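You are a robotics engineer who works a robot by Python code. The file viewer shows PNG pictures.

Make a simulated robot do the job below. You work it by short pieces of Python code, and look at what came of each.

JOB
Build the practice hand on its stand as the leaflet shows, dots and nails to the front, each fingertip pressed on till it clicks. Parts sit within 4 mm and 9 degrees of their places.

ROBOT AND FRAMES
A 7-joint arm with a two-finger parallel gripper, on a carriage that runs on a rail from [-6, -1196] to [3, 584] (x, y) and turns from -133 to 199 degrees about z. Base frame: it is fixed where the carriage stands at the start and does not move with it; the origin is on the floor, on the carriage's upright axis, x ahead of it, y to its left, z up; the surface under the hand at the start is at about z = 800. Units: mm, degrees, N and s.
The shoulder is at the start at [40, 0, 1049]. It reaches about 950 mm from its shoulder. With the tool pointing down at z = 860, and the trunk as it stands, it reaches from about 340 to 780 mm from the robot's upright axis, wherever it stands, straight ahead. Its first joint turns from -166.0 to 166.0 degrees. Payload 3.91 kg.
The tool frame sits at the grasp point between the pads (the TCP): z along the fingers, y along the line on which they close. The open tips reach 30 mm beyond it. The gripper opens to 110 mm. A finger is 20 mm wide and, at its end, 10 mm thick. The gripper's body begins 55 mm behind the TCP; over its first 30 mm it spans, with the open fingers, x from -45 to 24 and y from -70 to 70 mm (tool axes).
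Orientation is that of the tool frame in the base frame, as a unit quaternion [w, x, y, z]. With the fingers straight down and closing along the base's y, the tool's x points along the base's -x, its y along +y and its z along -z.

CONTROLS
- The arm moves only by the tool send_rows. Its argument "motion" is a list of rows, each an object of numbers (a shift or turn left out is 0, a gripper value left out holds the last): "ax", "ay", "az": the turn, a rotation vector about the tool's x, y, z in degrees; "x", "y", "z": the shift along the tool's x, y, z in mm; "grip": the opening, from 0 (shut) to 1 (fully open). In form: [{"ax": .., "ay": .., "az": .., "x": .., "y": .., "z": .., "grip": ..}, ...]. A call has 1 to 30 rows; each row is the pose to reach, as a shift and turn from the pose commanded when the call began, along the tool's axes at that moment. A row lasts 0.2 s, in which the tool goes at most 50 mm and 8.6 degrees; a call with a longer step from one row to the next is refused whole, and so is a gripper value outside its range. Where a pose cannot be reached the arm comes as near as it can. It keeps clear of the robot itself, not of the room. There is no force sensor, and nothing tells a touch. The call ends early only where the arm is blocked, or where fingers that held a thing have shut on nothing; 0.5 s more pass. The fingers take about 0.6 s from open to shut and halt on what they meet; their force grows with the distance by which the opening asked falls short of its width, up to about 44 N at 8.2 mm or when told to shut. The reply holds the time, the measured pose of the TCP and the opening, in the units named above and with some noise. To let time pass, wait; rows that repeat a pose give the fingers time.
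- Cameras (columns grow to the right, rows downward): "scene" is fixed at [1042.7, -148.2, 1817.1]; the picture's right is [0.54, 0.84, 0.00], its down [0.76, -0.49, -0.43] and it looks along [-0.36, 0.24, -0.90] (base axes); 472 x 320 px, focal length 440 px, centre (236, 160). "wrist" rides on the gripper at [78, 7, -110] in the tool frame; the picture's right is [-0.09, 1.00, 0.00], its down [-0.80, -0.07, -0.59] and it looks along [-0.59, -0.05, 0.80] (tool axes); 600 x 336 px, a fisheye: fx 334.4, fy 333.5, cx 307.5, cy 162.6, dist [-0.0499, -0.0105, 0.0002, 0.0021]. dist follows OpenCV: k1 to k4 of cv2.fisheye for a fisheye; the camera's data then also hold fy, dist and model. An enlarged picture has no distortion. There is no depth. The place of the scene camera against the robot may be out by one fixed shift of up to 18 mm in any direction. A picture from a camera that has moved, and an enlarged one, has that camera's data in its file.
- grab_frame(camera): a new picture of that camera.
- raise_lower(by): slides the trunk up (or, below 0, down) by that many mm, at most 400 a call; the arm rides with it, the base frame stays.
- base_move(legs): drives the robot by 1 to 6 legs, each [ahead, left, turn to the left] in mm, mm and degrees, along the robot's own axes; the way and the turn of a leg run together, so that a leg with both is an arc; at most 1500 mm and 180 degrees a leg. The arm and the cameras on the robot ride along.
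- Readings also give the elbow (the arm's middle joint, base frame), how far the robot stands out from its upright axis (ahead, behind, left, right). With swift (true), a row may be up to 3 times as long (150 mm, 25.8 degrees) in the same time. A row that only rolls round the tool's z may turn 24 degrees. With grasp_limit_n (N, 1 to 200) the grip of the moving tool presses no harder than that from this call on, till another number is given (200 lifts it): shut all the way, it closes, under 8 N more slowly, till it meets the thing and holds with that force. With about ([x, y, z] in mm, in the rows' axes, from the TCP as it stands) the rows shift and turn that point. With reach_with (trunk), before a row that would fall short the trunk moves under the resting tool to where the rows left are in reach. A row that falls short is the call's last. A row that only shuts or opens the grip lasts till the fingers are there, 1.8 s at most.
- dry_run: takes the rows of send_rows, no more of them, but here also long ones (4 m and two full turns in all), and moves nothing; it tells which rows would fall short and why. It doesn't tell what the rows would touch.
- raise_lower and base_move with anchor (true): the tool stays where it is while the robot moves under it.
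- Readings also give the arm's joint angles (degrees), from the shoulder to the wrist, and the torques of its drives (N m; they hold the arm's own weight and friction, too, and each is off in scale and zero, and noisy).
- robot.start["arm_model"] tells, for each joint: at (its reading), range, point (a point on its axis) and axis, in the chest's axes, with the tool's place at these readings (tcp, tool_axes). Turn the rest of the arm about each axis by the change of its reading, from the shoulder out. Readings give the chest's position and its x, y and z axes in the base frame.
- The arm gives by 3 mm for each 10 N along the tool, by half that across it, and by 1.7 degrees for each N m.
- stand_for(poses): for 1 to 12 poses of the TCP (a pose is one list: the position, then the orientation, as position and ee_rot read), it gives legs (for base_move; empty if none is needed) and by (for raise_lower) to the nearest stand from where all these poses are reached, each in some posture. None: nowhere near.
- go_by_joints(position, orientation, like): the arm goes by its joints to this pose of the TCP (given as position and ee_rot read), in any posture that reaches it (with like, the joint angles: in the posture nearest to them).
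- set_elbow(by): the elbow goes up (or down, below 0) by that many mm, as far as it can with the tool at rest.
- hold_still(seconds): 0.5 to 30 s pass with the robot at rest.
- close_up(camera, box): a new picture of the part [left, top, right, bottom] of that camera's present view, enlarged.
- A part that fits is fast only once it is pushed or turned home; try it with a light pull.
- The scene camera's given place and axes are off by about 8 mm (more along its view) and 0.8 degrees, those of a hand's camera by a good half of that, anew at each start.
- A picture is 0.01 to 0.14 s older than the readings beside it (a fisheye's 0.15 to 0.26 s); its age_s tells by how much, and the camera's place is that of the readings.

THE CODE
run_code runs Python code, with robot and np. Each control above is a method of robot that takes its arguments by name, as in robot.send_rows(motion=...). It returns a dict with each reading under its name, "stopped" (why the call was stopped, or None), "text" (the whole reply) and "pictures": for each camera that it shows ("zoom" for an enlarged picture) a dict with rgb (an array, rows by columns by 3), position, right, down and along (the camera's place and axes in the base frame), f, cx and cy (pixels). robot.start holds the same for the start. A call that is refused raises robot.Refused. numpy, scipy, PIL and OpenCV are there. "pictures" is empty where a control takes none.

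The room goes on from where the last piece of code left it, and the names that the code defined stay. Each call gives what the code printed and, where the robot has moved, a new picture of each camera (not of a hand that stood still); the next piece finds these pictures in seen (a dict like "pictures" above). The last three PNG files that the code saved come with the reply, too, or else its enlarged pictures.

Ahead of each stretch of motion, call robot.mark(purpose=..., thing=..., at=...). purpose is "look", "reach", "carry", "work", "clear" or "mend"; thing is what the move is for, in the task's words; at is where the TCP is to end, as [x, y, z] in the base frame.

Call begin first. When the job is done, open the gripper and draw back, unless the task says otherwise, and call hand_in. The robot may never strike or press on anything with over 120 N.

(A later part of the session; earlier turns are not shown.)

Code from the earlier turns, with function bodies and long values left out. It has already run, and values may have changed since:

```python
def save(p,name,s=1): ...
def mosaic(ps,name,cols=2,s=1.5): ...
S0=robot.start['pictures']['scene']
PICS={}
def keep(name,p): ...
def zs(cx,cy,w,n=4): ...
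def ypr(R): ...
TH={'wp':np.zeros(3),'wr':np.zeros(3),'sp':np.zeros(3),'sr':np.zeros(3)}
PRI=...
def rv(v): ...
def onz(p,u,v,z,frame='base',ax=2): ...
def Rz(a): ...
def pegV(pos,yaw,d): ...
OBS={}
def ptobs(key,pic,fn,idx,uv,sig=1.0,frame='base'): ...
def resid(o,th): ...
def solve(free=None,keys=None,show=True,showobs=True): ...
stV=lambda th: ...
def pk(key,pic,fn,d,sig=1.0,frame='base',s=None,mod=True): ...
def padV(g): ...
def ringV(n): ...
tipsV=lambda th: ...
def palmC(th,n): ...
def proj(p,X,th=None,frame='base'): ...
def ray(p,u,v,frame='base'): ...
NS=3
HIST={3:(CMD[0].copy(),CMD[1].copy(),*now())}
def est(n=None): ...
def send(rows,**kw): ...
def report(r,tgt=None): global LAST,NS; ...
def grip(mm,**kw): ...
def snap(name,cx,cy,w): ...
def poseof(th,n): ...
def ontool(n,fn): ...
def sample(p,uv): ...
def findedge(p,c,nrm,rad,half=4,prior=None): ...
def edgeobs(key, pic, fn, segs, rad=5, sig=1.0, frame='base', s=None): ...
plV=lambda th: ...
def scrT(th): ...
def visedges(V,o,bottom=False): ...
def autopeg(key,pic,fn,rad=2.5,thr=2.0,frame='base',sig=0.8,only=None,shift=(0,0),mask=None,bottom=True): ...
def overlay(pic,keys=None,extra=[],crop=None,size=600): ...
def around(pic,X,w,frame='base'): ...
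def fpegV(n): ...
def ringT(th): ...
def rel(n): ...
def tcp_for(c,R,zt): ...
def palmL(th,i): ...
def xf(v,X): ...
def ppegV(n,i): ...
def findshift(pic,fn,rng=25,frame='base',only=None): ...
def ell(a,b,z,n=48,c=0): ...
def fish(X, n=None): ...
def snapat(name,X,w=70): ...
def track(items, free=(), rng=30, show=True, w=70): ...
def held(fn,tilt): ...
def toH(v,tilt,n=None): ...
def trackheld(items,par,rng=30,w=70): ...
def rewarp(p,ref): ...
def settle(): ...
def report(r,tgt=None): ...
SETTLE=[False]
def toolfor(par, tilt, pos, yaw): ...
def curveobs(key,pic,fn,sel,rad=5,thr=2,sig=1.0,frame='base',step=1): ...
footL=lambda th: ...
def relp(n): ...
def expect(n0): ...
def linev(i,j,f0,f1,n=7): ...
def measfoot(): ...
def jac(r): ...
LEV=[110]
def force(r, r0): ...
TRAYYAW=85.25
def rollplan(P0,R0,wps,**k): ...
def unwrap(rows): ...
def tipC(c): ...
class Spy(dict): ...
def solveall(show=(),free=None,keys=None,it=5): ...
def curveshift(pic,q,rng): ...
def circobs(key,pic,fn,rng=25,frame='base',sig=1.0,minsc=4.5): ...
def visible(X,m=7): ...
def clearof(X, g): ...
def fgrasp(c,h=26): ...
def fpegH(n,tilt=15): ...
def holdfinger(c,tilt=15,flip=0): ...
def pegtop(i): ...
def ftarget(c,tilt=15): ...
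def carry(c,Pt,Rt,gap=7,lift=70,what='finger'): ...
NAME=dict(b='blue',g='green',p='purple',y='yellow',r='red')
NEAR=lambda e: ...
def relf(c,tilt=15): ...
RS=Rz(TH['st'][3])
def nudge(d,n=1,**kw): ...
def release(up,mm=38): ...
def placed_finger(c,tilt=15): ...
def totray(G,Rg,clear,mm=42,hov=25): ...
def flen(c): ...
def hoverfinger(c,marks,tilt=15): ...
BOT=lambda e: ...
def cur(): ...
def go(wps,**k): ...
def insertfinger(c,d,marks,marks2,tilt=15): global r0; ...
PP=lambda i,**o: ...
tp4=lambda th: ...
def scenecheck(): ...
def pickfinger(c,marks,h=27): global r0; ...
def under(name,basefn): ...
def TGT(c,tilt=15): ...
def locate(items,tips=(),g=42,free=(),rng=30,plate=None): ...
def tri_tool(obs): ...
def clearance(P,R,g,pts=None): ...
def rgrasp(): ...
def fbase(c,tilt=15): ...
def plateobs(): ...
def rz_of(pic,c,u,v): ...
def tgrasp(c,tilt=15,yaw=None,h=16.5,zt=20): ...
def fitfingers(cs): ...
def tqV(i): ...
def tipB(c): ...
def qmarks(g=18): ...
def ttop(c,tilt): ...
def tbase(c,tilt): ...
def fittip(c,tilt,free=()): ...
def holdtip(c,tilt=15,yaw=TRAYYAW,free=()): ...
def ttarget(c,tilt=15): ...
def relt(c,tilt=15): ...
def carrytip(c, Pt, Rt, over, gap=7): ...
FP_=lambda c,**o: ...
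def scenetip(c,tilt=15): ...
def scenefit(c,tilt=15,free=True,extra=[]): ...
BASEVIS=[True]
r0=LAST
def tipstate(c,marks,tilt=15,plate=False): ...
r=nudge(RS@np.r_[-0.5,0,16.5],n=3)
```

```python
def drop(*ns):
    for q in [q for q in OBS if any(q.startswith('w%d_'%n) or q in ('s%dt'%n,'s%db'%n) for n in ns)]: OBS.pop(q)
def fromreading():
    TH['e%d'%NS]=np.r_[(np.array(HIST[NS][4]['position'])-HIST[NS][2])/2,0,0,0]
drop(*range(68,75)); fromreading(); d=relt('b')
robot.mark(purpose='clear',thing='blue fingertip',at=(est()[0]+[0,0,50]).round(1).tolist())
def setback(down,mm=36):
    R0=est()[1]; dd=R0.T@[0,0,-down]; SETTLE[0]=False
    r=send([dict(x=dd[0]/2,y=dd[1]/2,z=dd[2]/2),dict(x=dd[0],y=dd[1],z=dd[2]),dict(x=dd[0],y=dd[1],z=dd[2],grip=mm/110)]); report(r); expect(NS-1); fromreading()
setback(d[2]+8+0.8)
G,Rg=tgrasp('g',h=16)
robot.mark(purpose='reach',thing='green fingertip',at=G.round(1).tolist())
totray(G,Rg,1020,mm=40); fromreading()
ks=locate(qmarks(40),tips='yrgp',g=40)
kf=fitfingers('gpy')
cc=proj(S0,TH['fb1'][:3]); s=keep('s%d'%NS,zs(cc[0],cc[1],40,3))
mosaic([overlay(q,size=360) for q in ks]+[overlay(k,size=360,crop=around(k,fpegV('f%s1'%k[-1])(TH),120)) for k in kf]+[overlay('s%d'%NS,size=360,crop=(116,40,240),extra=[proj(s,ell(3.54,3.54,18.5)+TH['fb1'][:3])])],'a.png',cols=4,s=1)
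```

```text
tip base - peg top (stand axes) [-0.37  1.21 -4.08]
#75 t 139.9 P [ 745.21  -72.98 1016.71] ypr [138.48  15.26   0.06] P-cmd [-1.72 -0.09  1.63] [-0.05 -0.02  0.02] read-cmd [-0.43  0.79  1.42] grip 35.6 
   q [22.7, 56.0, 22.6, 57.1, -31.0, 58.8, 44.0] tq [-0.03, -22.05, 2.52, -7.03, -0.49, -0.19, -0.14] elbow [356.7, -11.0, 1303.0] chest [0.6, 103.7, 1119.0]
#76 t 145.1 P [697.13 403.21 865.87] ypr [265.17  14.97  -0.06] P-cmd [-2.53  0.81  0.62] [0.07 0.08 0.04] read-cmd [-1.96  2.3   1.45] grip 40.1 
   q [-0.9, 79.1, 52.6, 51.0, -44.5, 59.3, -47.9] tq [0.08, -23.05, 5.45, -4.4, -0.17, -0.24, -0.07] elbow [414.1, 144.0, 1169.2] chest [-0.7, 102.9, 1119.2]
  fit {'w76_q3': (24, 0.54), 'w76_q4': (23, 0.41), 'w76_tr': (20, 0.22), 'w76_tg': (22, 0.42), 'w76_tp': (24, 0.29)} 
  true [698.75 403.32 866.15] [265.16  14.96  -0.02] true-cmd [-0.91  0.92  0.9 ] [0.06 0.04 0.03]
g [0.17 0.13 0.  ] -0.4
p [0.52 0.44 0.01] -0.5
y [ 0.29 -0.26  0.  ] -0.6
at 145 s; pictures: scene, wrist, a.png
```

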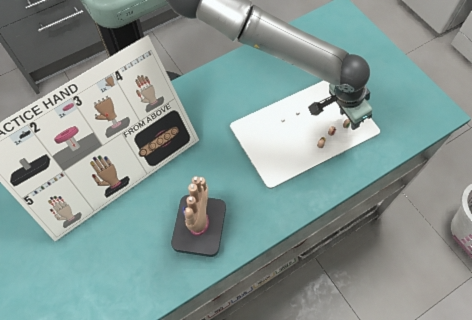

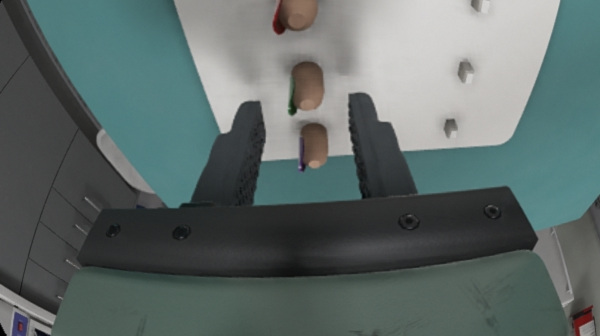

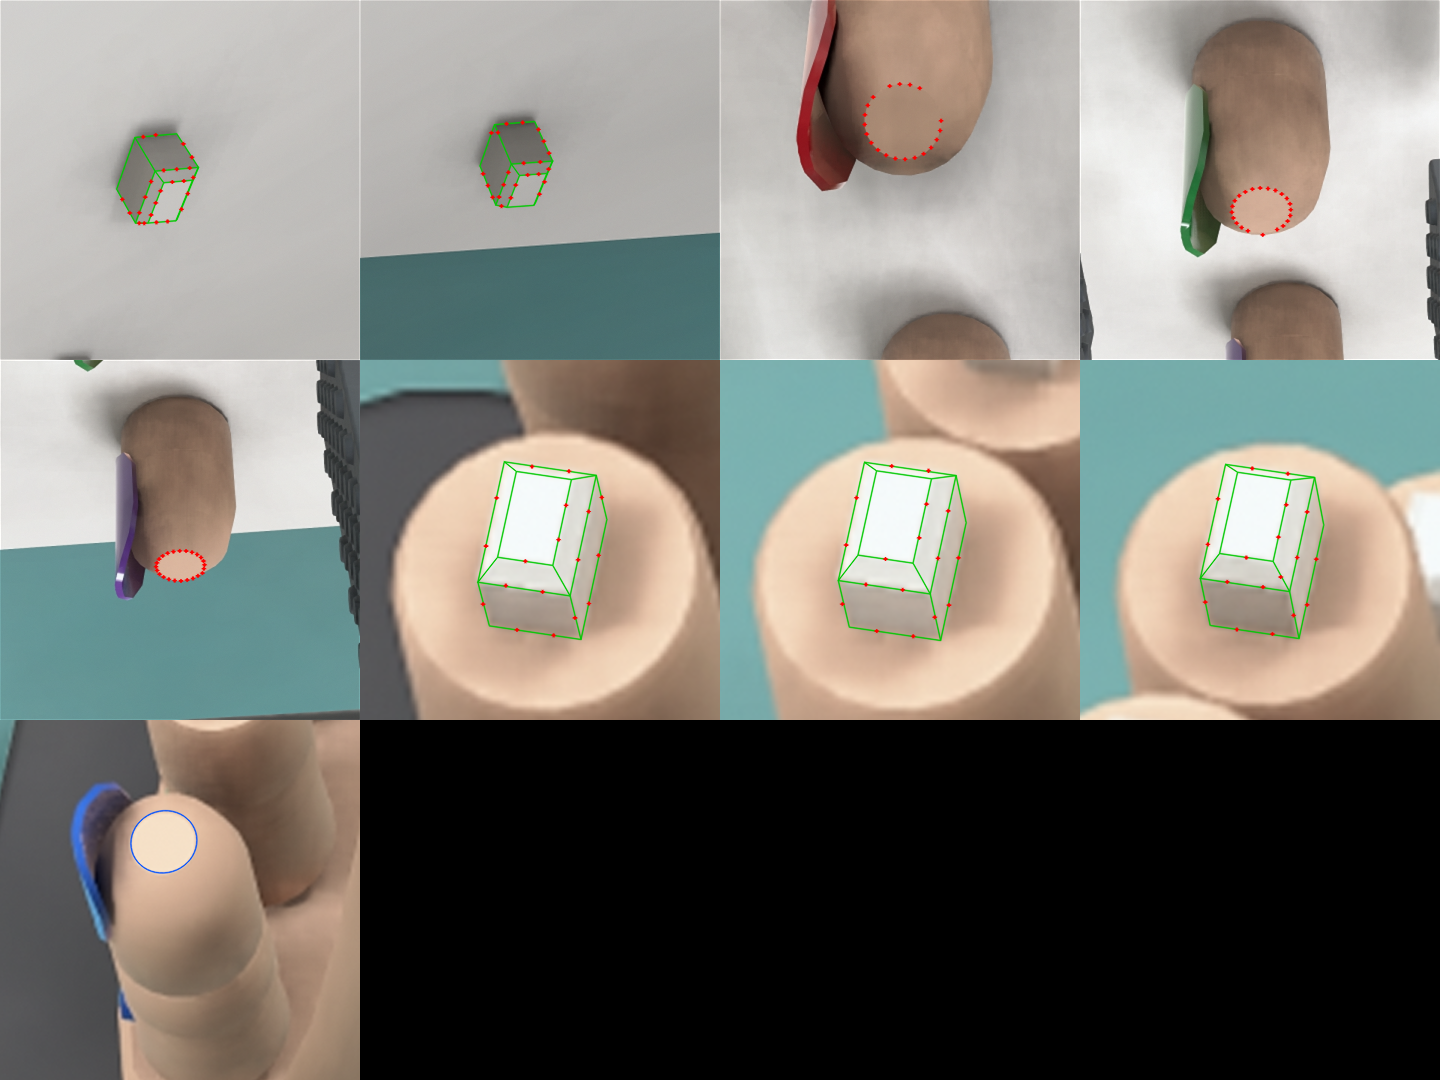

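```python
def picktip(c,G,Rg,others,tilt=15,yaw=TRAYYAW):
    global r0
    SETTLE[0]=False; go([(G,Rg,None)],v=15,sm=0.5,grip=32); r0=LAST
    SETTLE[0]=True; r=grip(0,grasp_limit_n=42); assert 14<r['grip_width']<19; fromreading()
    ks=locate(qmarks(),tips=others,g=18); print('off target',est()[0]-G)
    o=holdtip(c,tilt,yaw); PRI['t%sH'%c][1][:3]=[.7,1.5,.4]; return o
solveall(['q3','q4'])
G,Rg=tgrasp('g',h=16)
o1=picktip('g',G,Rg,'yrp')
Pt,Rt=ttarget('g'); print(Pt,ypr(Rt))
robot.mark(purpose='carry',thing='green fingertip',at=(Pt-[0,0,8]).round(1).tolist())
carrytip('g',Pt,Rt,26); fromreading()
o2=fittip('g',15)
ks=locate([FP_('p')],rng=50,plate=True); d=relt('g'); o3=scenefit('g'); d=relt('g')
mosaic([o1,o2,o3]+[overlay(q,size=450) for q in ks],'a.png',cols=3,s=1)
```

```text
q3 [608.   415.54] +- [0.17 0.16]
q4 [611.68 461.5 ] +- [0.18 0.2 ]
poor: {'pad2R': 1.06, 'fr_s': 0.86, 'pl_w17': 1.17, 'fg0s': 1.0, 'w30_p2': 0.85, 'w52_p1': 1.42}
#77 t 145.9 P [697.06 402.8  842.54] ypr [265.18  14.95  -0.09] P-cmd [-1.41  0.76  0.93] [0.06 0.11 0.05] read-cmd [-2.47  0.86  0.49] grip 31.7 
   q [-1.3, 81.1, 51.8, 50.2, -44.7, 57.8, -48.5] tq [-0.16, -23.69, 5.49, -4.67, -0.2, -0.37, -0.02] elbow [416.3, 143.6, 1154.4] chest [-0.7, 103.0, 1119.2]
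#78 t 147.0 P [697.13 402.7  842.86] ypr [265.17  14.96  -0.05] P-cmd [-1.33  0.66  1.25] [0.07 0.08 0.04] read-cmd [-2.37  0.76  0.89] grip 15.7 
   q [-1.3, 81.1, 51.8, 50.2, -44.7, 57.8, -48.4] tq [0.1, -22.91, 5.45, -4.44, -0.22, -0.25, -0.13] elbow [416.3, 143.6, 1154.4] chest [-0.7, 102.9, 1119.2]
  fit {'w78_q2': (29, 0.85), 'w78_q3': (32, 0.9), 'w78_q4': (26, 0.9), 'w78_tr': (23, 0.16)} 
  true [698.4  402.65 843.02] [265.16  14.92  -0.05] true-cmd [-0.07  0.61  1.41] [0.03 0.08 0.03]
off target [ 0.87 -0.3   0.52]
expected [ -5.42  -0.89  -9.33 180.09  -0.05  -0.07]
tgH [ -5.6    0.06  -9.22 180.09   0.03   0.41] +- [0.14 0.02 0.13 0.01 0.15 0.16]
{'w78_heldt': 0.57, 'w78_heldb': 0.5}
[ 729.18  -57.06 1046.85] [138.62  15.41   0.03]
#79 t 152.4 P [ 727.53  -56.74 1053.74] ypr [138.8   15.4   -0.18] P-cmd [-0.69  0.63  0.48] [ 0.26 -0.1   0.3 ] read-cmd [-0.41  1.17  0.84] grip 15.7 
   q [23.3, 50.1, 24.0, 62.6, -30.8, 59.5, 45.5] tq [-0.06, -21.15, 2.78, -6.65, -0.51, -0.26, -0.08] elbow [338.6, -3.9, 1336.5] chest [-0.1, 103.3, 1118.6]
tgH [ -5.71   0.07  -9.33 180.09  -0.14  -0.04] +- [0.23 0.03 0.21 0.01 0.15 0.19]
{'w79_heldt': 0.31, 'w79_heldb': 0.71}
  fit {'w79_pl0': (3, 0.08), 'w79_pl1': (3, 0.12), 'w79_pr0': (1, 0.45), 'w79_pr1': (3, 0.08), 'w79_fp': (29, 0.17)} 
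  true [ 728.01  -56.91 1053.76] [138.81  15.43  -0.12] true-cmd [-0.2   0.46  0.5 ] [ 0.2  -0.09  0.31]
tip base - peg top (stand axes) [0.64 0.62 6.8 ]
tgH [ -5.53   0.04  -9.15 180.09  -0.16  -0.13] +- [0.17 0.02 0.16 0.01 0.14 0.15]
{'w79_heldt': 0.35, 'w79_heldb': 0.71, 'w79_pl0': 0.28, 'w79_pl1': 0.04, 'w79_pr0': 0.62, 'w79_pr1': 0.12, 'w79_fp': 0.23, 's79t': 0.31, 's79b': 0.24}
tip base - peg top (stand axes) [1.04 0.56 7.34]
at 152 s; pictures: scene, wrist, a.png
```

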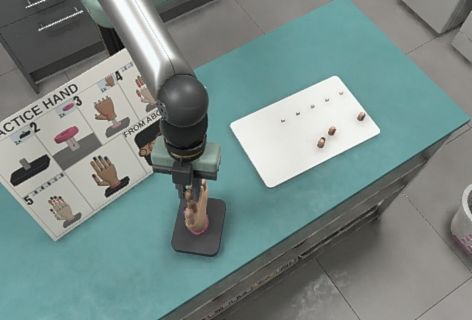

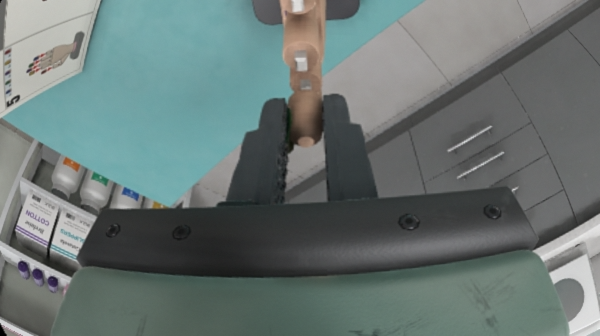

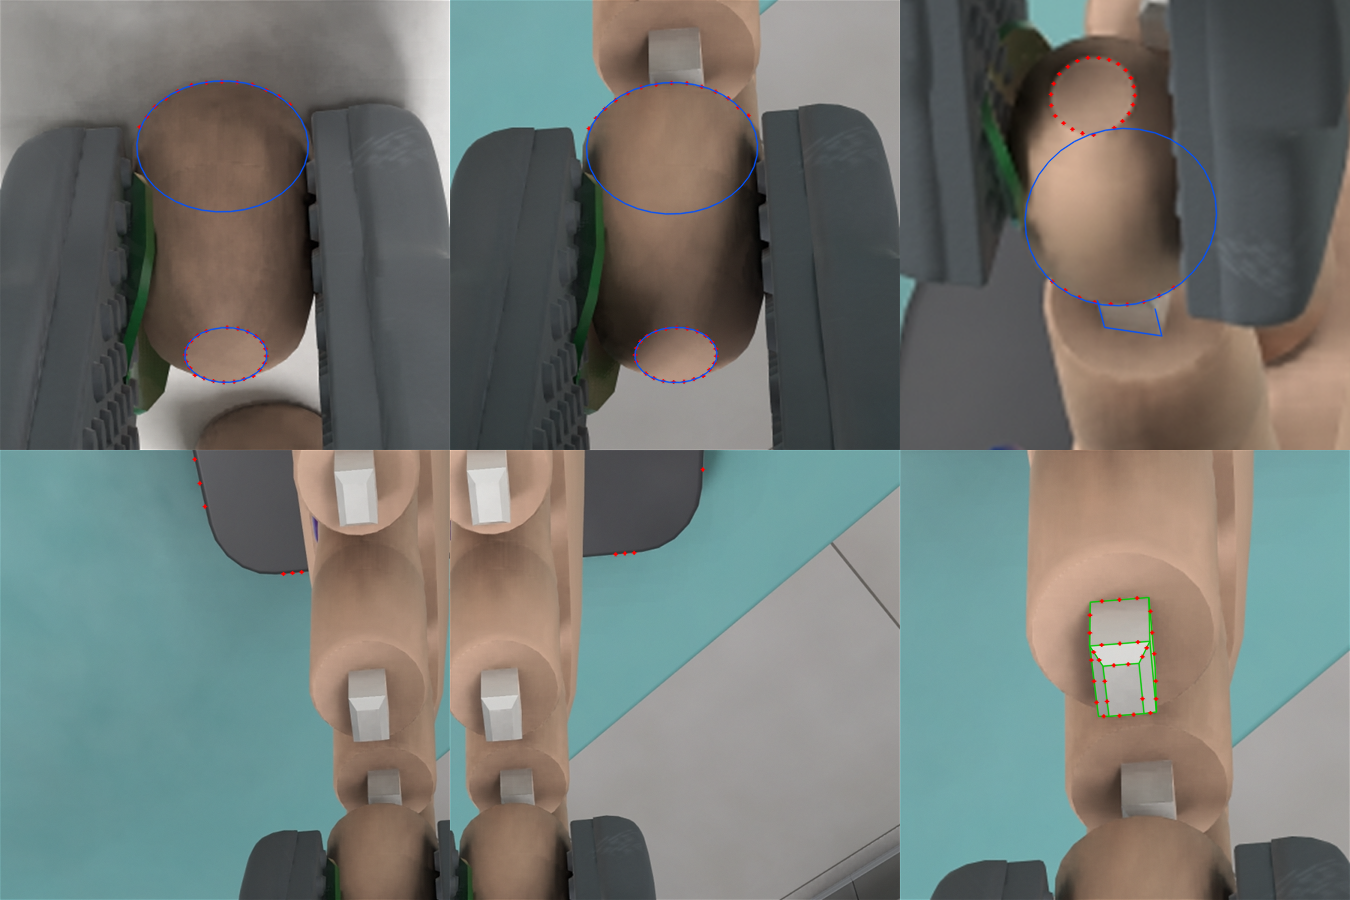

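```python
def tipstate(c,marks,tilt=15,plate=True):
    fromreading(); k='w%d_held'%NS; snap('held',306,118,84); sh,_=curveshift(k,proj(PICS[k],ttop(c,tilt)(TH),None,'tool'),60); print('slip in grip px',sh)
    locate(marks,rng=50,plate=plate); o=scenefit(c,tilt,free=False); return relt(c,tilt),o,sh
def presstip(c,d,marks,tilt=15,plate=True,side=0.5):
    global r0
    SETTLE[0]=True; ov=[]; bv=BASEVIS[0]
    for t in range(3):
        mv=np.r_[-d[:2]*0.8,min(0,2.4-d[2])]; nudge(RS@mv,n=max(1,int(abs(mv[2])/4)+1)); prev=d+mv
        d,o,_=tipstate(c,marks,tilt,plate)
        if np.abs(d[:2]).max()<1.3 and d[2]<4.8: break
    ov.append(o); e=0.65*d[:2]+0.35*prev[:2]; r0=LAST; LEV[0]=35; BASEVIS[0]=False
    r=nudge(RS@np.r_[-e,-d[2]-5],n=3); print('F',RS.T@force(r,r0)); d,o,sh=tipstate(c,marks,tilt,plate); ov.append(o)
    if d[2]<-1.6 and np.abs(sh).max()<5:
        robot.mark(purpose='work',thing=NAME[c]+' fingertip',at=(est()[0]-[0,0,8+d[2]]).round(1).tolist())
        r=nudge(RS@np.r_[side,0,-15.5],n=5); print('F',RS.T@force(r,r0)); d,o,sh=tipstate(c,marks,tilt,plate); ov.append(o)
    else: print('NOT ENTERED')
    BASEVIS[0]=bv; mosaic(ov,'a.png',cols=3,s=1); return d
d=presstip('g',d,[FP_('p')])
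save(PICS['w%d_held'%NS],'b.png')
```

```text
#80 t 153.6 P [ 727.77  -56.7  1050.42] ypr [138.84  15.5   -0.16] P-cmd [-1.35  0.9   2.11] [ 0.18 -0.17  0.34] read-cmd [-0.43  0.9   0.78] grip 15.7 
   q [23.3, 50.3, 23.8, 63.0, -30.8, 58.9, 45.7] tq [-0.05, -21.14, 2.58, -7.04, -0.48, -0.27, -0.09] elbow [333.4, -5.0, 1335.6] chest [-0.1, 103.3, 1118.6]
slip in grip px [0. 0.]
  fit {'w80_pl0': (3, 0.15), 'w80_pl1': (3, 0.03), 'w80_pr0': (1, 0.55), 'w80_pr1': (3, 0.08), 'w80_fp': (30, 0.21)} 
  true [ 727.75  -56.58 1049.13] [138.84  15.45  -0.12] true-cmd [-1.38  1.01  0.82] [ 0.18 -0.11  0.34]
{'w79_heldt': 0.35, 'w79_heldb': 0.71, 'w80_pl0': 0.21, 'w80_pl1': 0.07, 'w80_pr0': 0.64, 'w80_pr1': 0.07, 'w80_fp': 0.24, 's80t': 0.31, 's80b': 0.78}
tip base - peg top (stand axes) [1.29 0.53 2.49]
#81 t 154.9 P [ 730.26  -56.81 1043.71] ypr [138.46  15.54  -0.1 ] P-cmd [0.22 1.13 2.88] [ 0.11 -0.16 -0.04] read-cmd [-0.84  2.54  3.68] grip 15.7 
   q [23.0, 50.8, 23.4, 62.9, -31.0, 58.4, 46.3] tq [-0.13, -18.32, 2.44, -5.73, -0.3, -0.1, -0.11] elbow [337.3, -4.3, 1332.2] chest [-0.4, 103.4, 1118.6]
F [ 0.31  0.03 -3.59]
slip in grip px [ 0. -1.]
  fit {'w81_pl0': (3, 0.37), 'w81_pl1': (3, 0.09), 'w81_pr0': (1, 0.1), 'w81_pr1': (3, 0.18), 'w81_fp': (31, 0.23)} 
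  true [ 728.86  -56.67 1043.33] [138.49  15.62  -0.22] true-cmd [-1.19  1.27  2.51] [ 0.15 -0.3  -0.01]
{'w79_heldt': 0.35, 'w79_heldb': 0.71, 'w81_pl0': 0.8, 'w81_pl1': 0.21, 'w81_pr0': 0.05, 'w81_pr1': 0.55, 'w81_fp': 0.33, 's81t': 1.15}
tip base - peg top (stand axes) [ 0.52 -0.26 -2.98]
#82 t 156.6 P [ 728.25  -55.94 1037.48] ypr [138.35  16.14  -0.37] P-cmd [-1.35  1.69 12.15] [-0.09 -0.79 -0.15] read-cmd [ 0.1   2.23 11.47] grip 15.7 
   q [22.9, 50.9, 22.9, 63.8, -31.2, 56.8, 46.9] tq [-0.11, -7.86, 1.24, -0.99, 0.17, 0.7, -0.07] elbow [337.3, -4.3, 1332.2] chest [-0.8, 102.9, 1119.4]
F [ -1.58  -1.17 -20.18]
slip in grip px [-1. -1.]
  fit {'w82_pl0': (3, 0.39), 'w82_pl1': (3, 0.31), 'w82_pr0': (2, 0.05), 'w82_pr1': (3, 0.18), 'w82_fp': (30, 0.24)} 
  true [ 728.14  -56.42 1037.73] [138.39  16.29  -0.46] true-cmd [-1.45  1.21 12.41] [-0.12 -0.97 -0.11]
{'w79_heldt': 0.35, 'w79_heldb': 0.71, 'w82_pl0': 0.49, 'w82_pl1': 0.08, 'w82_pr0': 0.04, 'w82_pr1': 0.44, 'w82_fp': 0.27, 's82t': 0.74}
tip base - peg top (stand axes) [ 0.51 -0.06 -8.92]
at 157 s; pictures: scene, wrist, a.png, b.png
```

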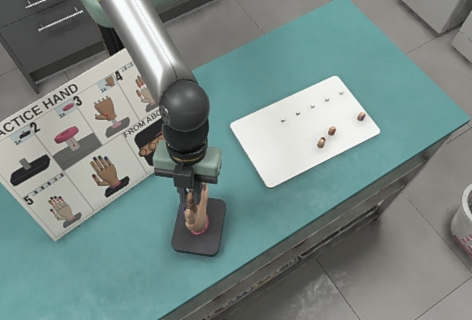

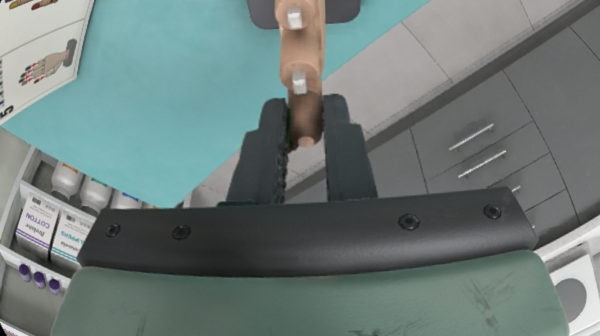

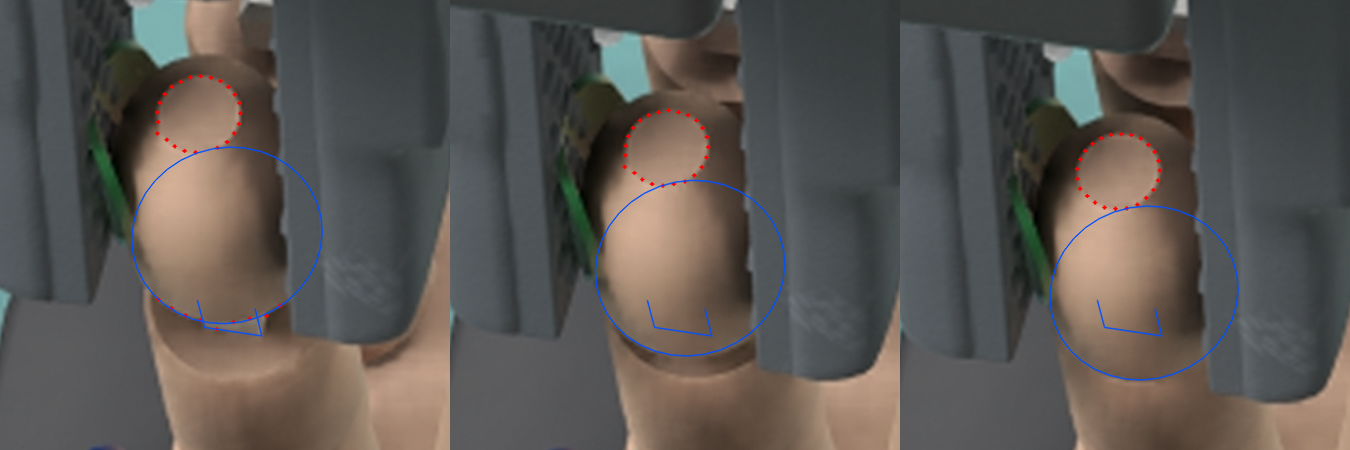

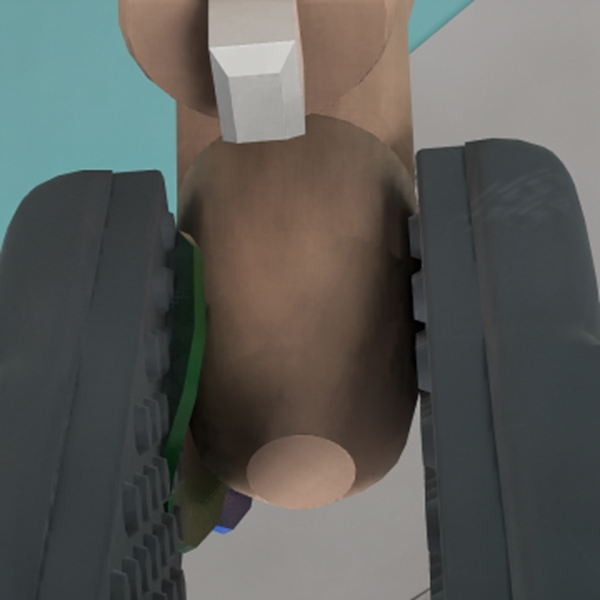

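```python
def pull(c,marks,tilt=15,plate=True,side=0.5):
    n=NS; SETTLE[0]=True; bv=BASEVIS[0]; BASEVIS[0]=False
    r=nudge(RS@np.r_[-side,0,15.5],n=3); print('F',RS.T@force(r,r0)); d,o,_=tipstate(c,marks,tilt,plate); BASEVIS[0]=bv
    mosaic([overlay(k,crop=(116,80,240),size=400,keys=['-']) for k in ('s%d'%n,'s%d'%NS)]+[overlay('w%d_held'%q,size=400,keys=['-']) for q in (n,NS)],'b.png',cols=2,s=1.2); return d
d=pull('g',[FP_('p')])
```

```text
#83 t 158.0 P [ 729.75  -56.83 1041.47] ypr [138.36  15.36  -0.12] P-cmd [-0.47  1.17  0.66] [ 0.24 -0.04 -0.14] read-cmd [-0.32  1.1   0.88] grip 15.7 
   q [22.8, 51.1, 23.0, 62.6, -30.6, 58.5, 46.0] tq [0.11, -21.59, 2.41, -6.7, -0.55, -0.46, -0.07] elbow [340.3, -0.7, 1330.3] chest [-1.2, 102.7, 1118.8]
F [-0.8  -0.1  -0.48]
slip in grip px [-1. -1.]
  fit {'w83_pl0': (3, 0.15), 'w83_pl1': (3, 0.31), 'w83_pr0': (2, 0.18), 'w83_pr1': (3, 0.15), 'w83_fp': (31, 0.2)} 
  true [ 729.09  -57.17 1041.13] [138.37  15.5   -0.12] true-cmd [-1.13  0.84  0.31] [ 0.15 -0.15 -0.13]
{'w79_heldt': 0.35, 'w79_heldb': 0.71, 'w83_pl0': 0.15, 'w83_pl1': 0.23, 'w83_pr0': 0.15, 'w83_pr1': 0.24, 'w83_fp': 0.22, 's83t': 0.27}
tip base - peg top (stand axes) [-0.27  0.13 -5.7 ]
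at 158 s; pictures: scene, wrist, b.png
```

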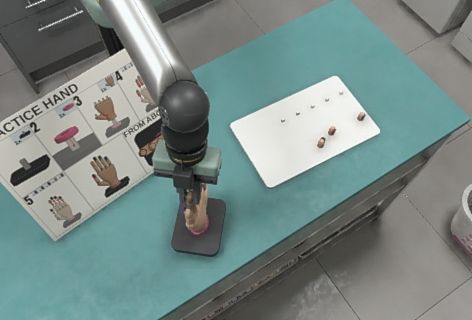

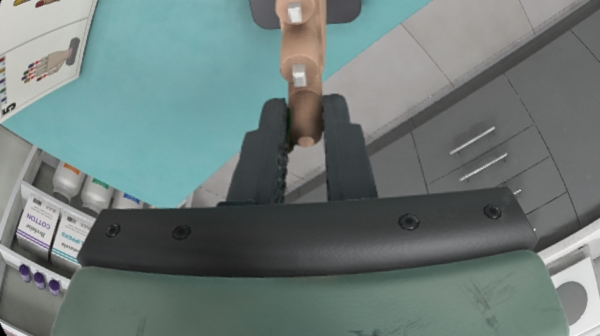

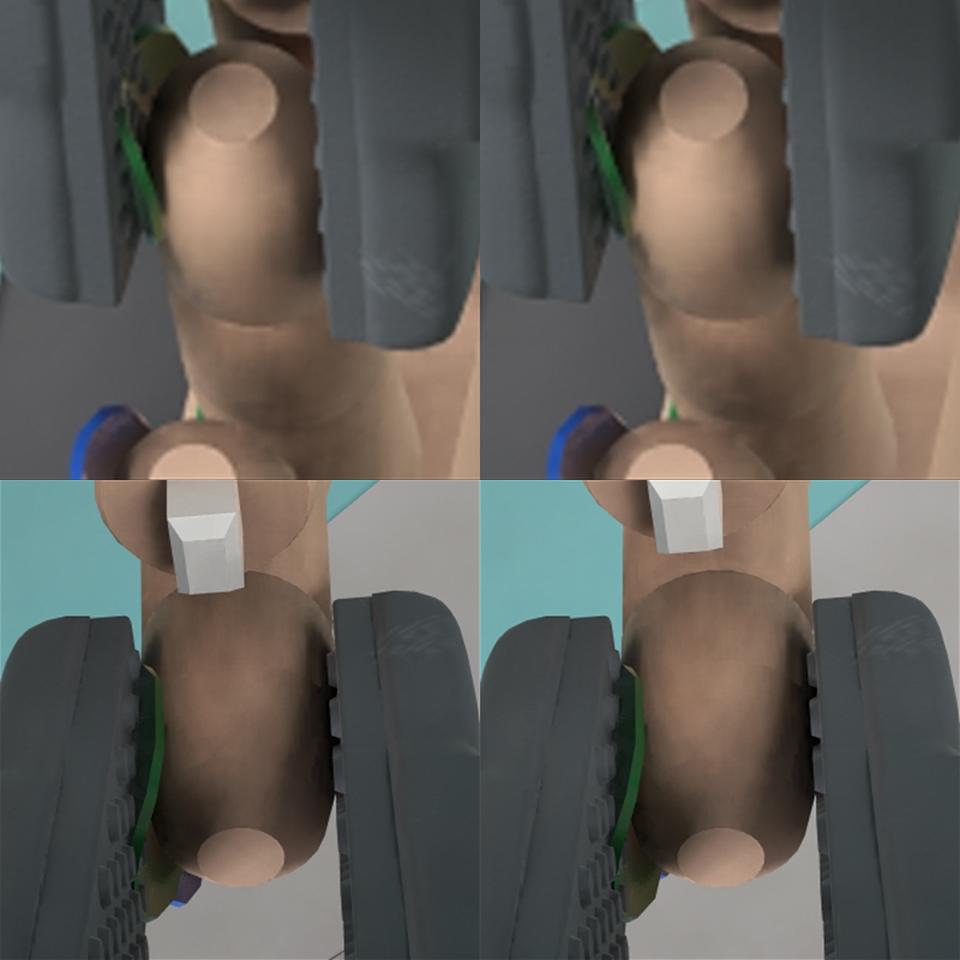

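```python
drop(*range(79,84))
robot.mark(purpose='clear',thing='green fingertip',at=(est()[0]+[0,0,40]).round(1).tolist())
setback(d[2]+8+1.0)
G,Rg=tgrasp('p',h=16)
robot.mark(purpose='reach',thing='purple fingertip',at=G.round(1).tolist())
totray(G,Rg,1035,mm=40); fromreading()
ks=locate(qmarks(40),tips='yrp',g=40)
kf=fitfingers('py')
def tipcheck(c):
    cc=proj(S0,TH['f%s1'%c][:3]); k='s%d_c%s'%(NS,c); s=keep(k,zs(cc[0],cc[1],40,3))
    return overlay(k,size=360,crop=(116,40,240),extra=[proj(s,ell(3.54,3.54,18.5)+TH['f%s1'%c][:3])])
mosaic([overlay(q,size=360) for q in ks]+[overlay(k,size=360,crop=around(k,fpegV('f%s1'%k[-1])(TH),120)) for k in kf]+[tipcheck('g')],'a.png',cols=4,s=1)
```

```text
#84 t 158.9 P [ 728.65  -58.84 1038.48] ypr [138.35  15.36  -0.12] P-cmd [-1.57 -0.83  0.96] [ 0.24 -0.04 -0.15] read-cmd [-1.62 -0.39  0.29] grip 36.1 
   q [23.0, 51.0, 22.9, 63.1, -30.6, 58.0, 46.1] tq [-0.04, -21.62, 2.24, -6.39, -0.48, -0.34, -0.05] elbow [338.2, -5.5, 1329.6] chest [-1.2, 102.6, 1118.8]
#85 t 164.2 P [702.37 449.27 867.43] ypr [265.15  15.    -0.12] P-cmd [-1.6   0.13  1.45] [0.11 0.14 0.02] read-cmd [-2.38  0.96  2.52] grip 39.6 
   q [-8.8, 81.9, 51.1, 39.7, -41.8, 63.1, -49.3] tq [0.12, -23.82, 4.41, -4.93, -0.22, -0.24, -0.11] elbow [410.9, 193.6, 1147.3] chest [-1.1, 102.6, 1118.9]
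  fit {'w85_q4': (25, 0.68), 'w85_tp': (21, 0.19)} 
  true [702.96 449.38 868.29] [265.17  14.99  -0.11] true-cmd [-1.01  0.23  2.31] [0.1  0.13 0.04]
p [0.48 0.41 0.01] -0.8
y [ 0.12 -0.14  0.  ] -0.3
at 164 s; pictures: scene, wrist, a.png
```

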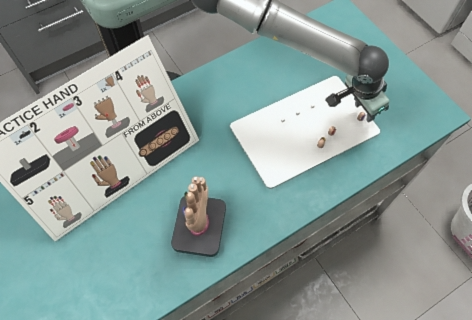

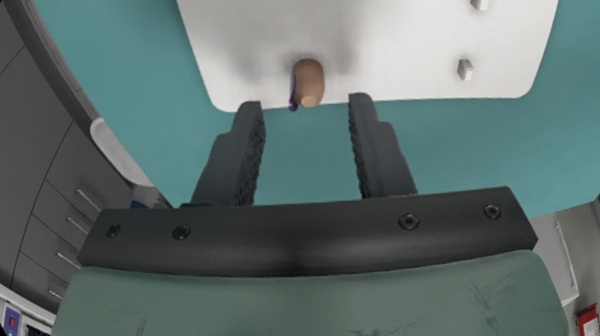

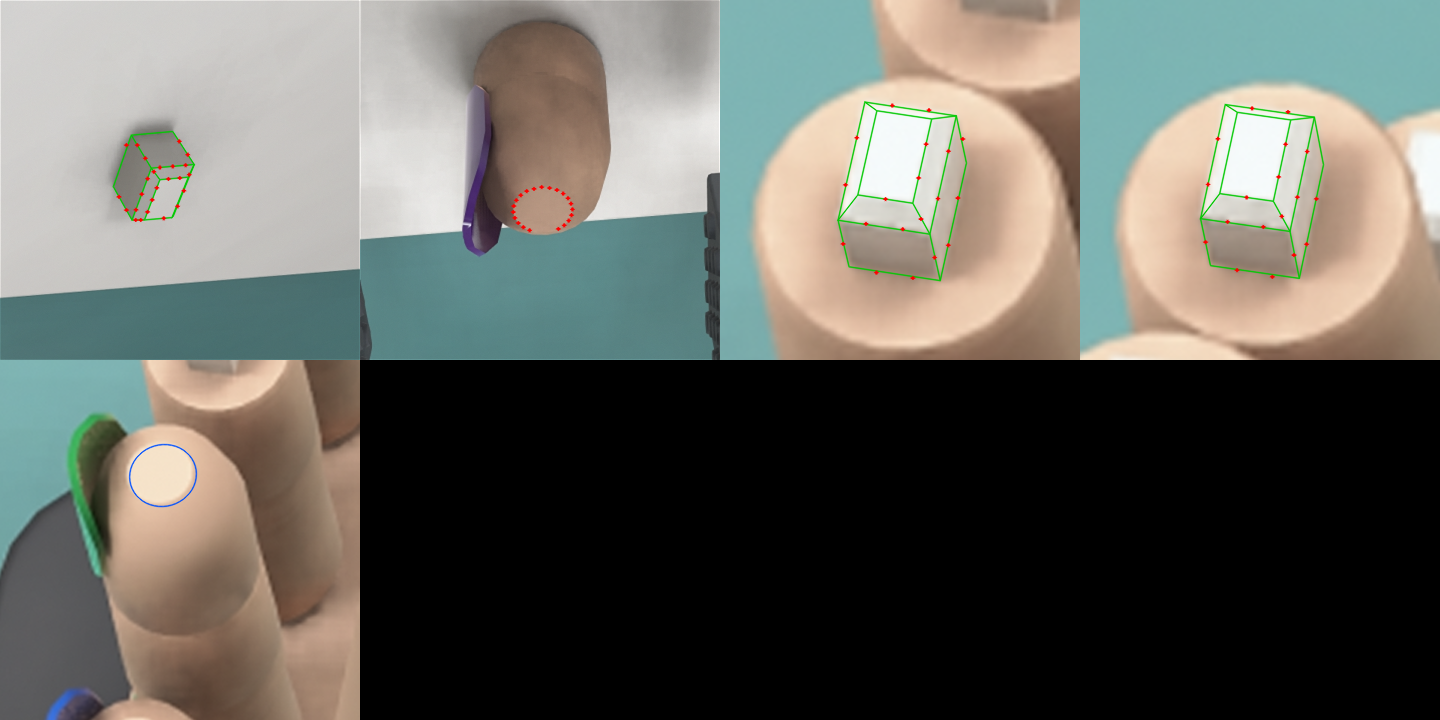

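```python
G,Rg=tgrasp('p',h=16.5)
o1=picktip('p',G,Rg,'yr')
Pt,Rt=ttarget('p'); print(Pt,ypr(Rt))
robot.mark(purpose='carry',thing='purple fingertip',at=(Pt-[0,0,8]).round(1).tolist())
carrytip('p',Pt,Rt,24); fromreading()
o2=fittip('p',15)
ks=locate([FP_('y')],rng=50,plate=True); d=relt('p'); o3=scenefit('p'); d=relt('p')
mosaic([o1,o2,o3]+[overlay(q,size=450) for q in ks],'a.png',cols=3,s=1)
```

```text
#86 t 165.1 P [700.12 451.84 843.53] ypr [265.4   14.94  -0.06] P-cmd [-2.17  3.33  2.83] [0.05 0.08 0.27] read-cmd [-1.08  2.5   2.21] grip 31.6 
   q [-9.3, 84.0, 50.4, 38.9, -41.8, 61.3, -49.7] tq [0.39, -24.37, 4.43, -4.59, -0.22, -0.3, -0.03] elbow [409.6, 198.3, 1135.9] chest [-1.1, 102.7, 1118.9]
#87 t 166.1 P [701.   450.43 843.59] ypr [265.15  14.98  -0.1 ] P-cmd [-1.28  1.93  2.89] [0.09 0.12 0.02] read-cmd [-1.68  2.    1.31] grip 15.9 
   q [-9.4, 84.1, 50.4, 38.6, -41.8, 61.5, -49.9] tq [-0.05, -24.15, 4.43, -4.74, -0.2, -0.24, -0.11] elbow [409.8, 197.2, 1134.4] chest [-1.1, 102.6, 1118.9]
  fit {'w87_q3': (33, 0.96), 'w87_q4': (33, 0.72)} 
  true [701.84 450.17 842.53] [265.24  15.03  -0.17] true-cmd [-0.44  1.67  1.83] [0.14 0.19 0.11]
off target [ 0.58  1.4  -0.48]
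expected [ -3.73  -0.44  -8.85 180.01  -0.17   0.03]
tpH [ -4.07   0.03  -8.79 180.01  -0.02   0.26] +- [0.14 0.02 0.13 0.01 0.17 0.16]
{'w87_heldt': 0.59, 'w87_heldb': 0.54}
[ 712.55  -42.92 1054.37] [138.7   15.26  -0.02]
#88 t 171.5 P [ 710.24  -44.49 1060.56] ypr [138.68  15.54   0.33] P-cmd [-1.65 -0.27  0.16] [-0.34  0.04  0.1 ] read-cmd [-1.98  0.23 -0.3 ] grip 15.9 
   q [23.9, 46.6, 24.6, 68.6, -31.4, 57.9, 48.0] tq [-0.08, -20.2, 2.66, -7.0, -0.51, -0.27, -0.09] elbow [320.4, 0.6, 1357.1] chest [-1.1, 102.6, 1119.1]
tpH [ -4.12   0.03  -8.82 180.01  -0.13  -0.16] +- [0.23 0.03 0.21 0.01 0.14 0.19]
{'w88_heldt': 0.77, 'w88_heldb': 0.72}
  fit {'w88_pl0': (5, 0.42), 'w88_pl1': (3, 0.08), 'w88_pr0': (4, 0.39), 'w88_pr1': (3, 0.14), 'w88_fy': (28, 0.37)} 
  true [ 710.07  -44.68 1060.17] [138.73  15.51   0.28] true-cmd [-1.81 -0.45 -0.23] [-0.29  0.03  0.16]
tip base - peg top (stand axes) [0.31 3.2  5.79]
tpH [ -4.17   0.04  -8.87 180.01  -0.13  -0.13] +- [0.17 0.02 0.16 0.01 0.14 0.15]
{'w88_heldt': 0.78, 'w88_heldb': 0.73, 'w88_pl0': 0.37, 'w88_pl1': 0.09, 'w88_pr0': 0.24, 'w88_pr1': 0.09, 'w88_fy': 0.39, 's88t': 0.29, 's88b': 1.17}
tip base - peg top (stand axes) [0.15 3.18 5.53]
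at 171 s; pictures: scene, wrist, a.png
```

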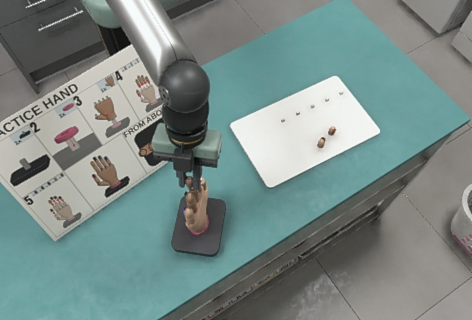

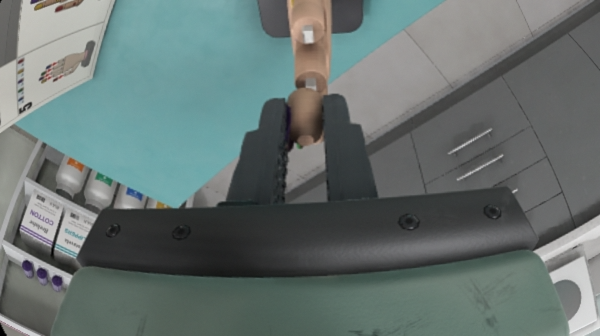

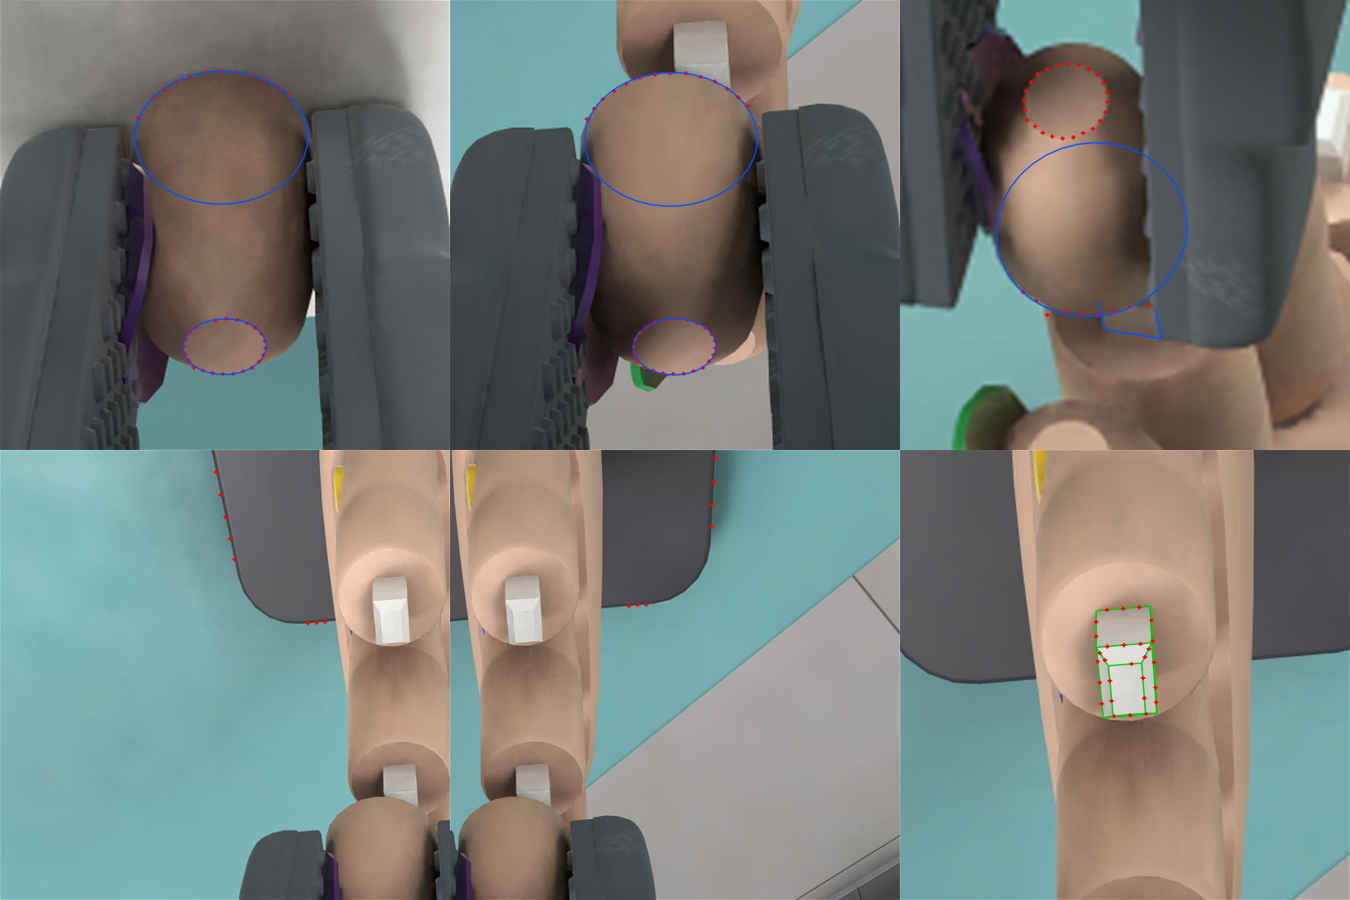

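```python
d=presstip('p',d*[1,1.1,1],[FP_('y')])
save(PICS['w%d_held'%NS],'c.png')
if d[2]<-7.9: d=pull('p',[FP_('y')])
```

```text
#89 t 172.6 P [ 711.89  -42.73 1055.75] ypr [138.75  15.54   0.26] P-cmd [-1.94 -0.54 -1.53] [-0.29 -0.01  0.17] read-cmd [-2.53  0.49  0.12] grip 15.9 
   q [23.5, 47.0, 24.5, 68.4, -31.6, 57.8, 48.3] tq [0.04, -20.4, 2.8, -6.95, -0.5, -0.27, -0.11] elbow [323.5, -0.5, 1352.9] chest [-1.1, 102.6, 1119.1]
slip in grip px [0. 0.]
  fit {'w89_pl0': (6, 0.14), 'w89_pl1': (3, 0.06), 'w89_pr0': (4, 0.27), 'w89_pr1': (3, 0.01), 'w89_fy': (26, 0.38)} 
  true [ 712.13  -42.16 1056.43] [138.77  15.52   0.28] true-cmd [-1.7   0.03 -0.85] [-0.29  0.02  0.19]
{'w88_heldt': 0.78, 'w88_heldb': 0.73, 'w89_pl0': 0.26, 'w89_pl1': 0.09, 'w89_pr0': 0.4, 'w89_pr1': 0.03, 'w89_fy': 0.33, 's89t': 0.28, 's89b': 1.23}
tip base - peg top (stand axes) [ 0.54 -0.08  2.27]
#90 t 173.9 P [ 712.48  -41.65 1052.03] ypr [138.73  15.64   0.26] P-cmd [-1.76  0.6   2.02] [-0.36 -0.08  0.15] read-cmd [-1.43  0.05  2.19] grip 15.9 
   q [23.4, 47.2, 24.2, 68.7, -31.7, 57.1, 48.5] tq [0.18, -17.56, 2.18, -5.29, -0.33, -0.09, -0.09] elbow [323.5, 1.0, 1350.3] chest [-0.4, 104.7, 1118.6]
F [-1.01 -0.32 -4.81]
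slip in grip px [ 0. -1.]
  fit {'w90_pl0': (6, 0.19), 'w90_pl1': (3, 0.05), 'w90_pr0': (4, 0.17), 'w90_pr1': (3, 0.01), 'w90_fy': (28, 0.26)} 
  true [ 712.5   -42.53 1051.84] [138.77  15.61   0.22] true-cmd [-1.73 -0.28  1.82] [-0.31 -0.09  0.19]
{'w88_heldt': 0.78, 'w88_heldb': 0.73, 'w90_pl0': 0.52, 'w90_pl1': 0.21, 'w90_pr0': 0.38, 'w90_pr1': 0.06, 'w90_fy': 0.31, 's90t': 0.36}
tip base - peg top (stand axes) [ 0.12 -0.13 -2.06]
#91 t 175.6 P [ 712.44  -41.34 1045.96] ypr [138.76  16.16   0.1 ] P-cmd [-1.4   0.48 11.45] [-0.58 -0.58  0.18] read-cmd [-1.44  1.82 12.18] grip 15.9 
   q [23.0, 47.4, 23.7, 69.4, -32.0, 55.8, 49.1] tq [0.14, -8.55, 1.49, -1.84, 0.08, 0.36, -0.09] elbow [327.9, -1.0, 1351.5] chest [-1.6, 103.9, 1119.6]
F [ -2.55  -1.54 -17.6 ]
slip in grip px [0. 0.]
  fit {'w91_pl0': (6, 0.29), 'w91_pl1': (2, 0.37), 'w91_pr0': (1, 0.16), 'w91_pr1': (3, 0.45), 'w91_fy': (28, 0.26)} 
  true [ 712.55  -41.97 1045.87] [138.83  15.93  -0.04] true-cmd [-1.29 -0.15 11.35] [-0.33 -0.5   0.25]
{'w88_heldt': 0.78, 'w88_heldb': 0.73, 'w91_pl0': 1.12, 'w91_pl1': 1.14, 'w91_pr0': 0.59, 'w91_pr1': 0.15, 'w91_fy': 0.53, 's91t': 1.83}
tip base - peg top (stand axes) [ 0.53 -0.9  -7.6 ]
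at 176 s; pictures: scene, wrist, a.png, c.png
```

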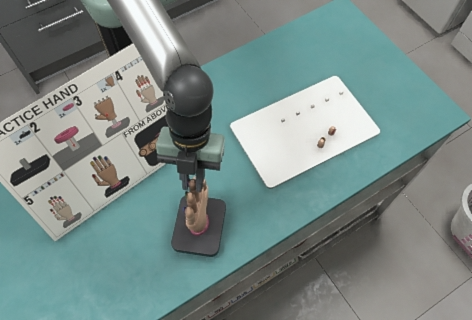

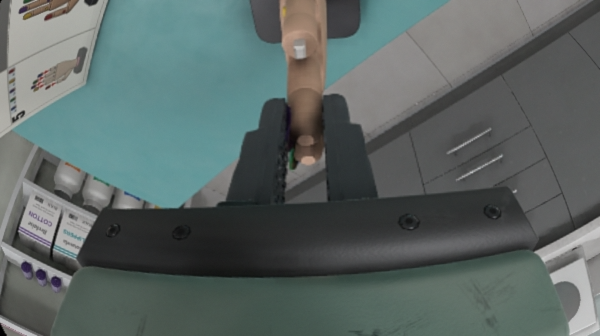

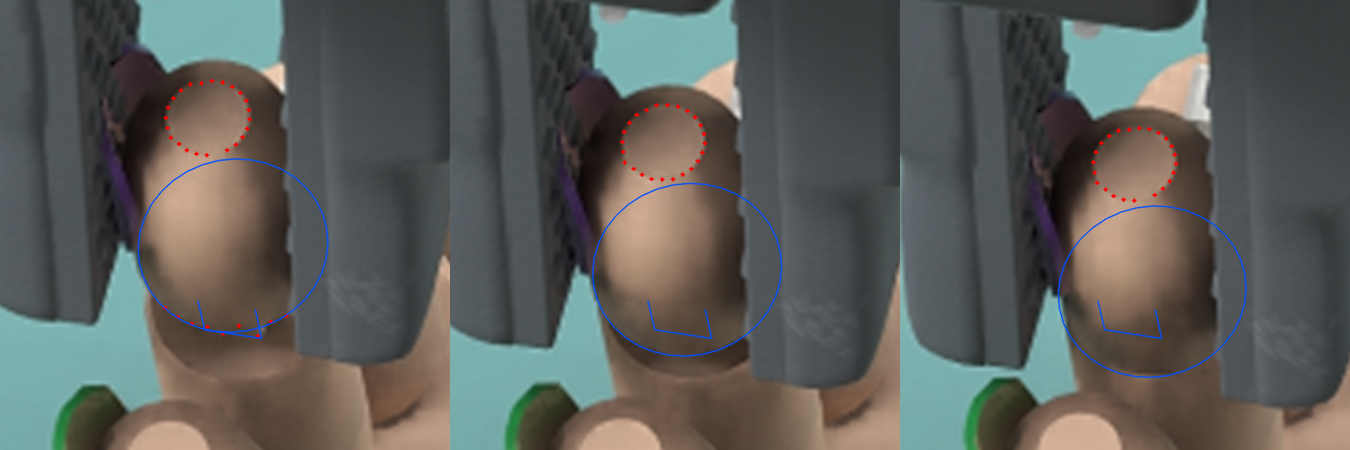

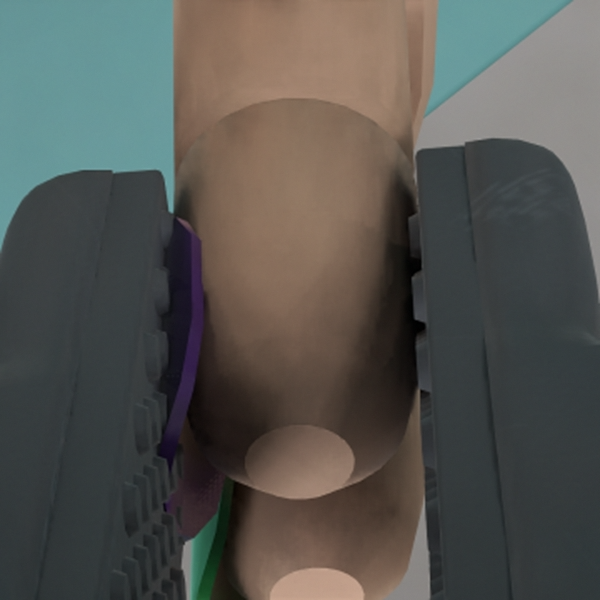

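```python
d=pull('p',[FP_('y')])
```

```text
#92 t 177.1 P [ 712.53  -41.96 1050.89] ypr [138.72  15.31  -0.09] P-cmd [-1.8   0.32  0.88] [ 0.12 -0.07  0.14] read-cmd [-1.33  1.08 -0.11] grip 15.9 
   q [23.4, 47.4, 24.1, 68.4, -31.0, 57.1, 48.1] tq [0.1, -20.34, 3.07, -6.64, -0.47, -0.4, -0.05] elbow [321.3, -0.5, 1347.6] chest [0.2, 104.1, 1119.5]
F [ 0.11 -0.1   0.24]
slip in grip px [1. 0.]
  fit {'w92_pl0': (6, 0.29), 'w92_pl1': (3, 0.18), 'w92_pr0': (3, 0.23), 'w92_pr1': (3, 0.2), 'w92_fy': (28, 0.26)} 
  true [ 712.69  -42.28 1049.98] [138.78  15.19  -0.19] true-cmd [-1.64 -0.   -0.03] [ 0.27 -0.04  0.2 ]
{'w88_heldt': 0.78, 'w88_heldb': 0.73, 'w92_pl0': 0.65, 'w92_pl1': 0.53, 'w92_pr0': 0.21, 'w92_pr1': 0.15, 'w92_fy': 0.26, 's92t': 0.79}
tip base - peg top (stand axes) [ 0.16 -0.74 -4.35]
at 177 s; pictures: scene, wrist, b.png
```

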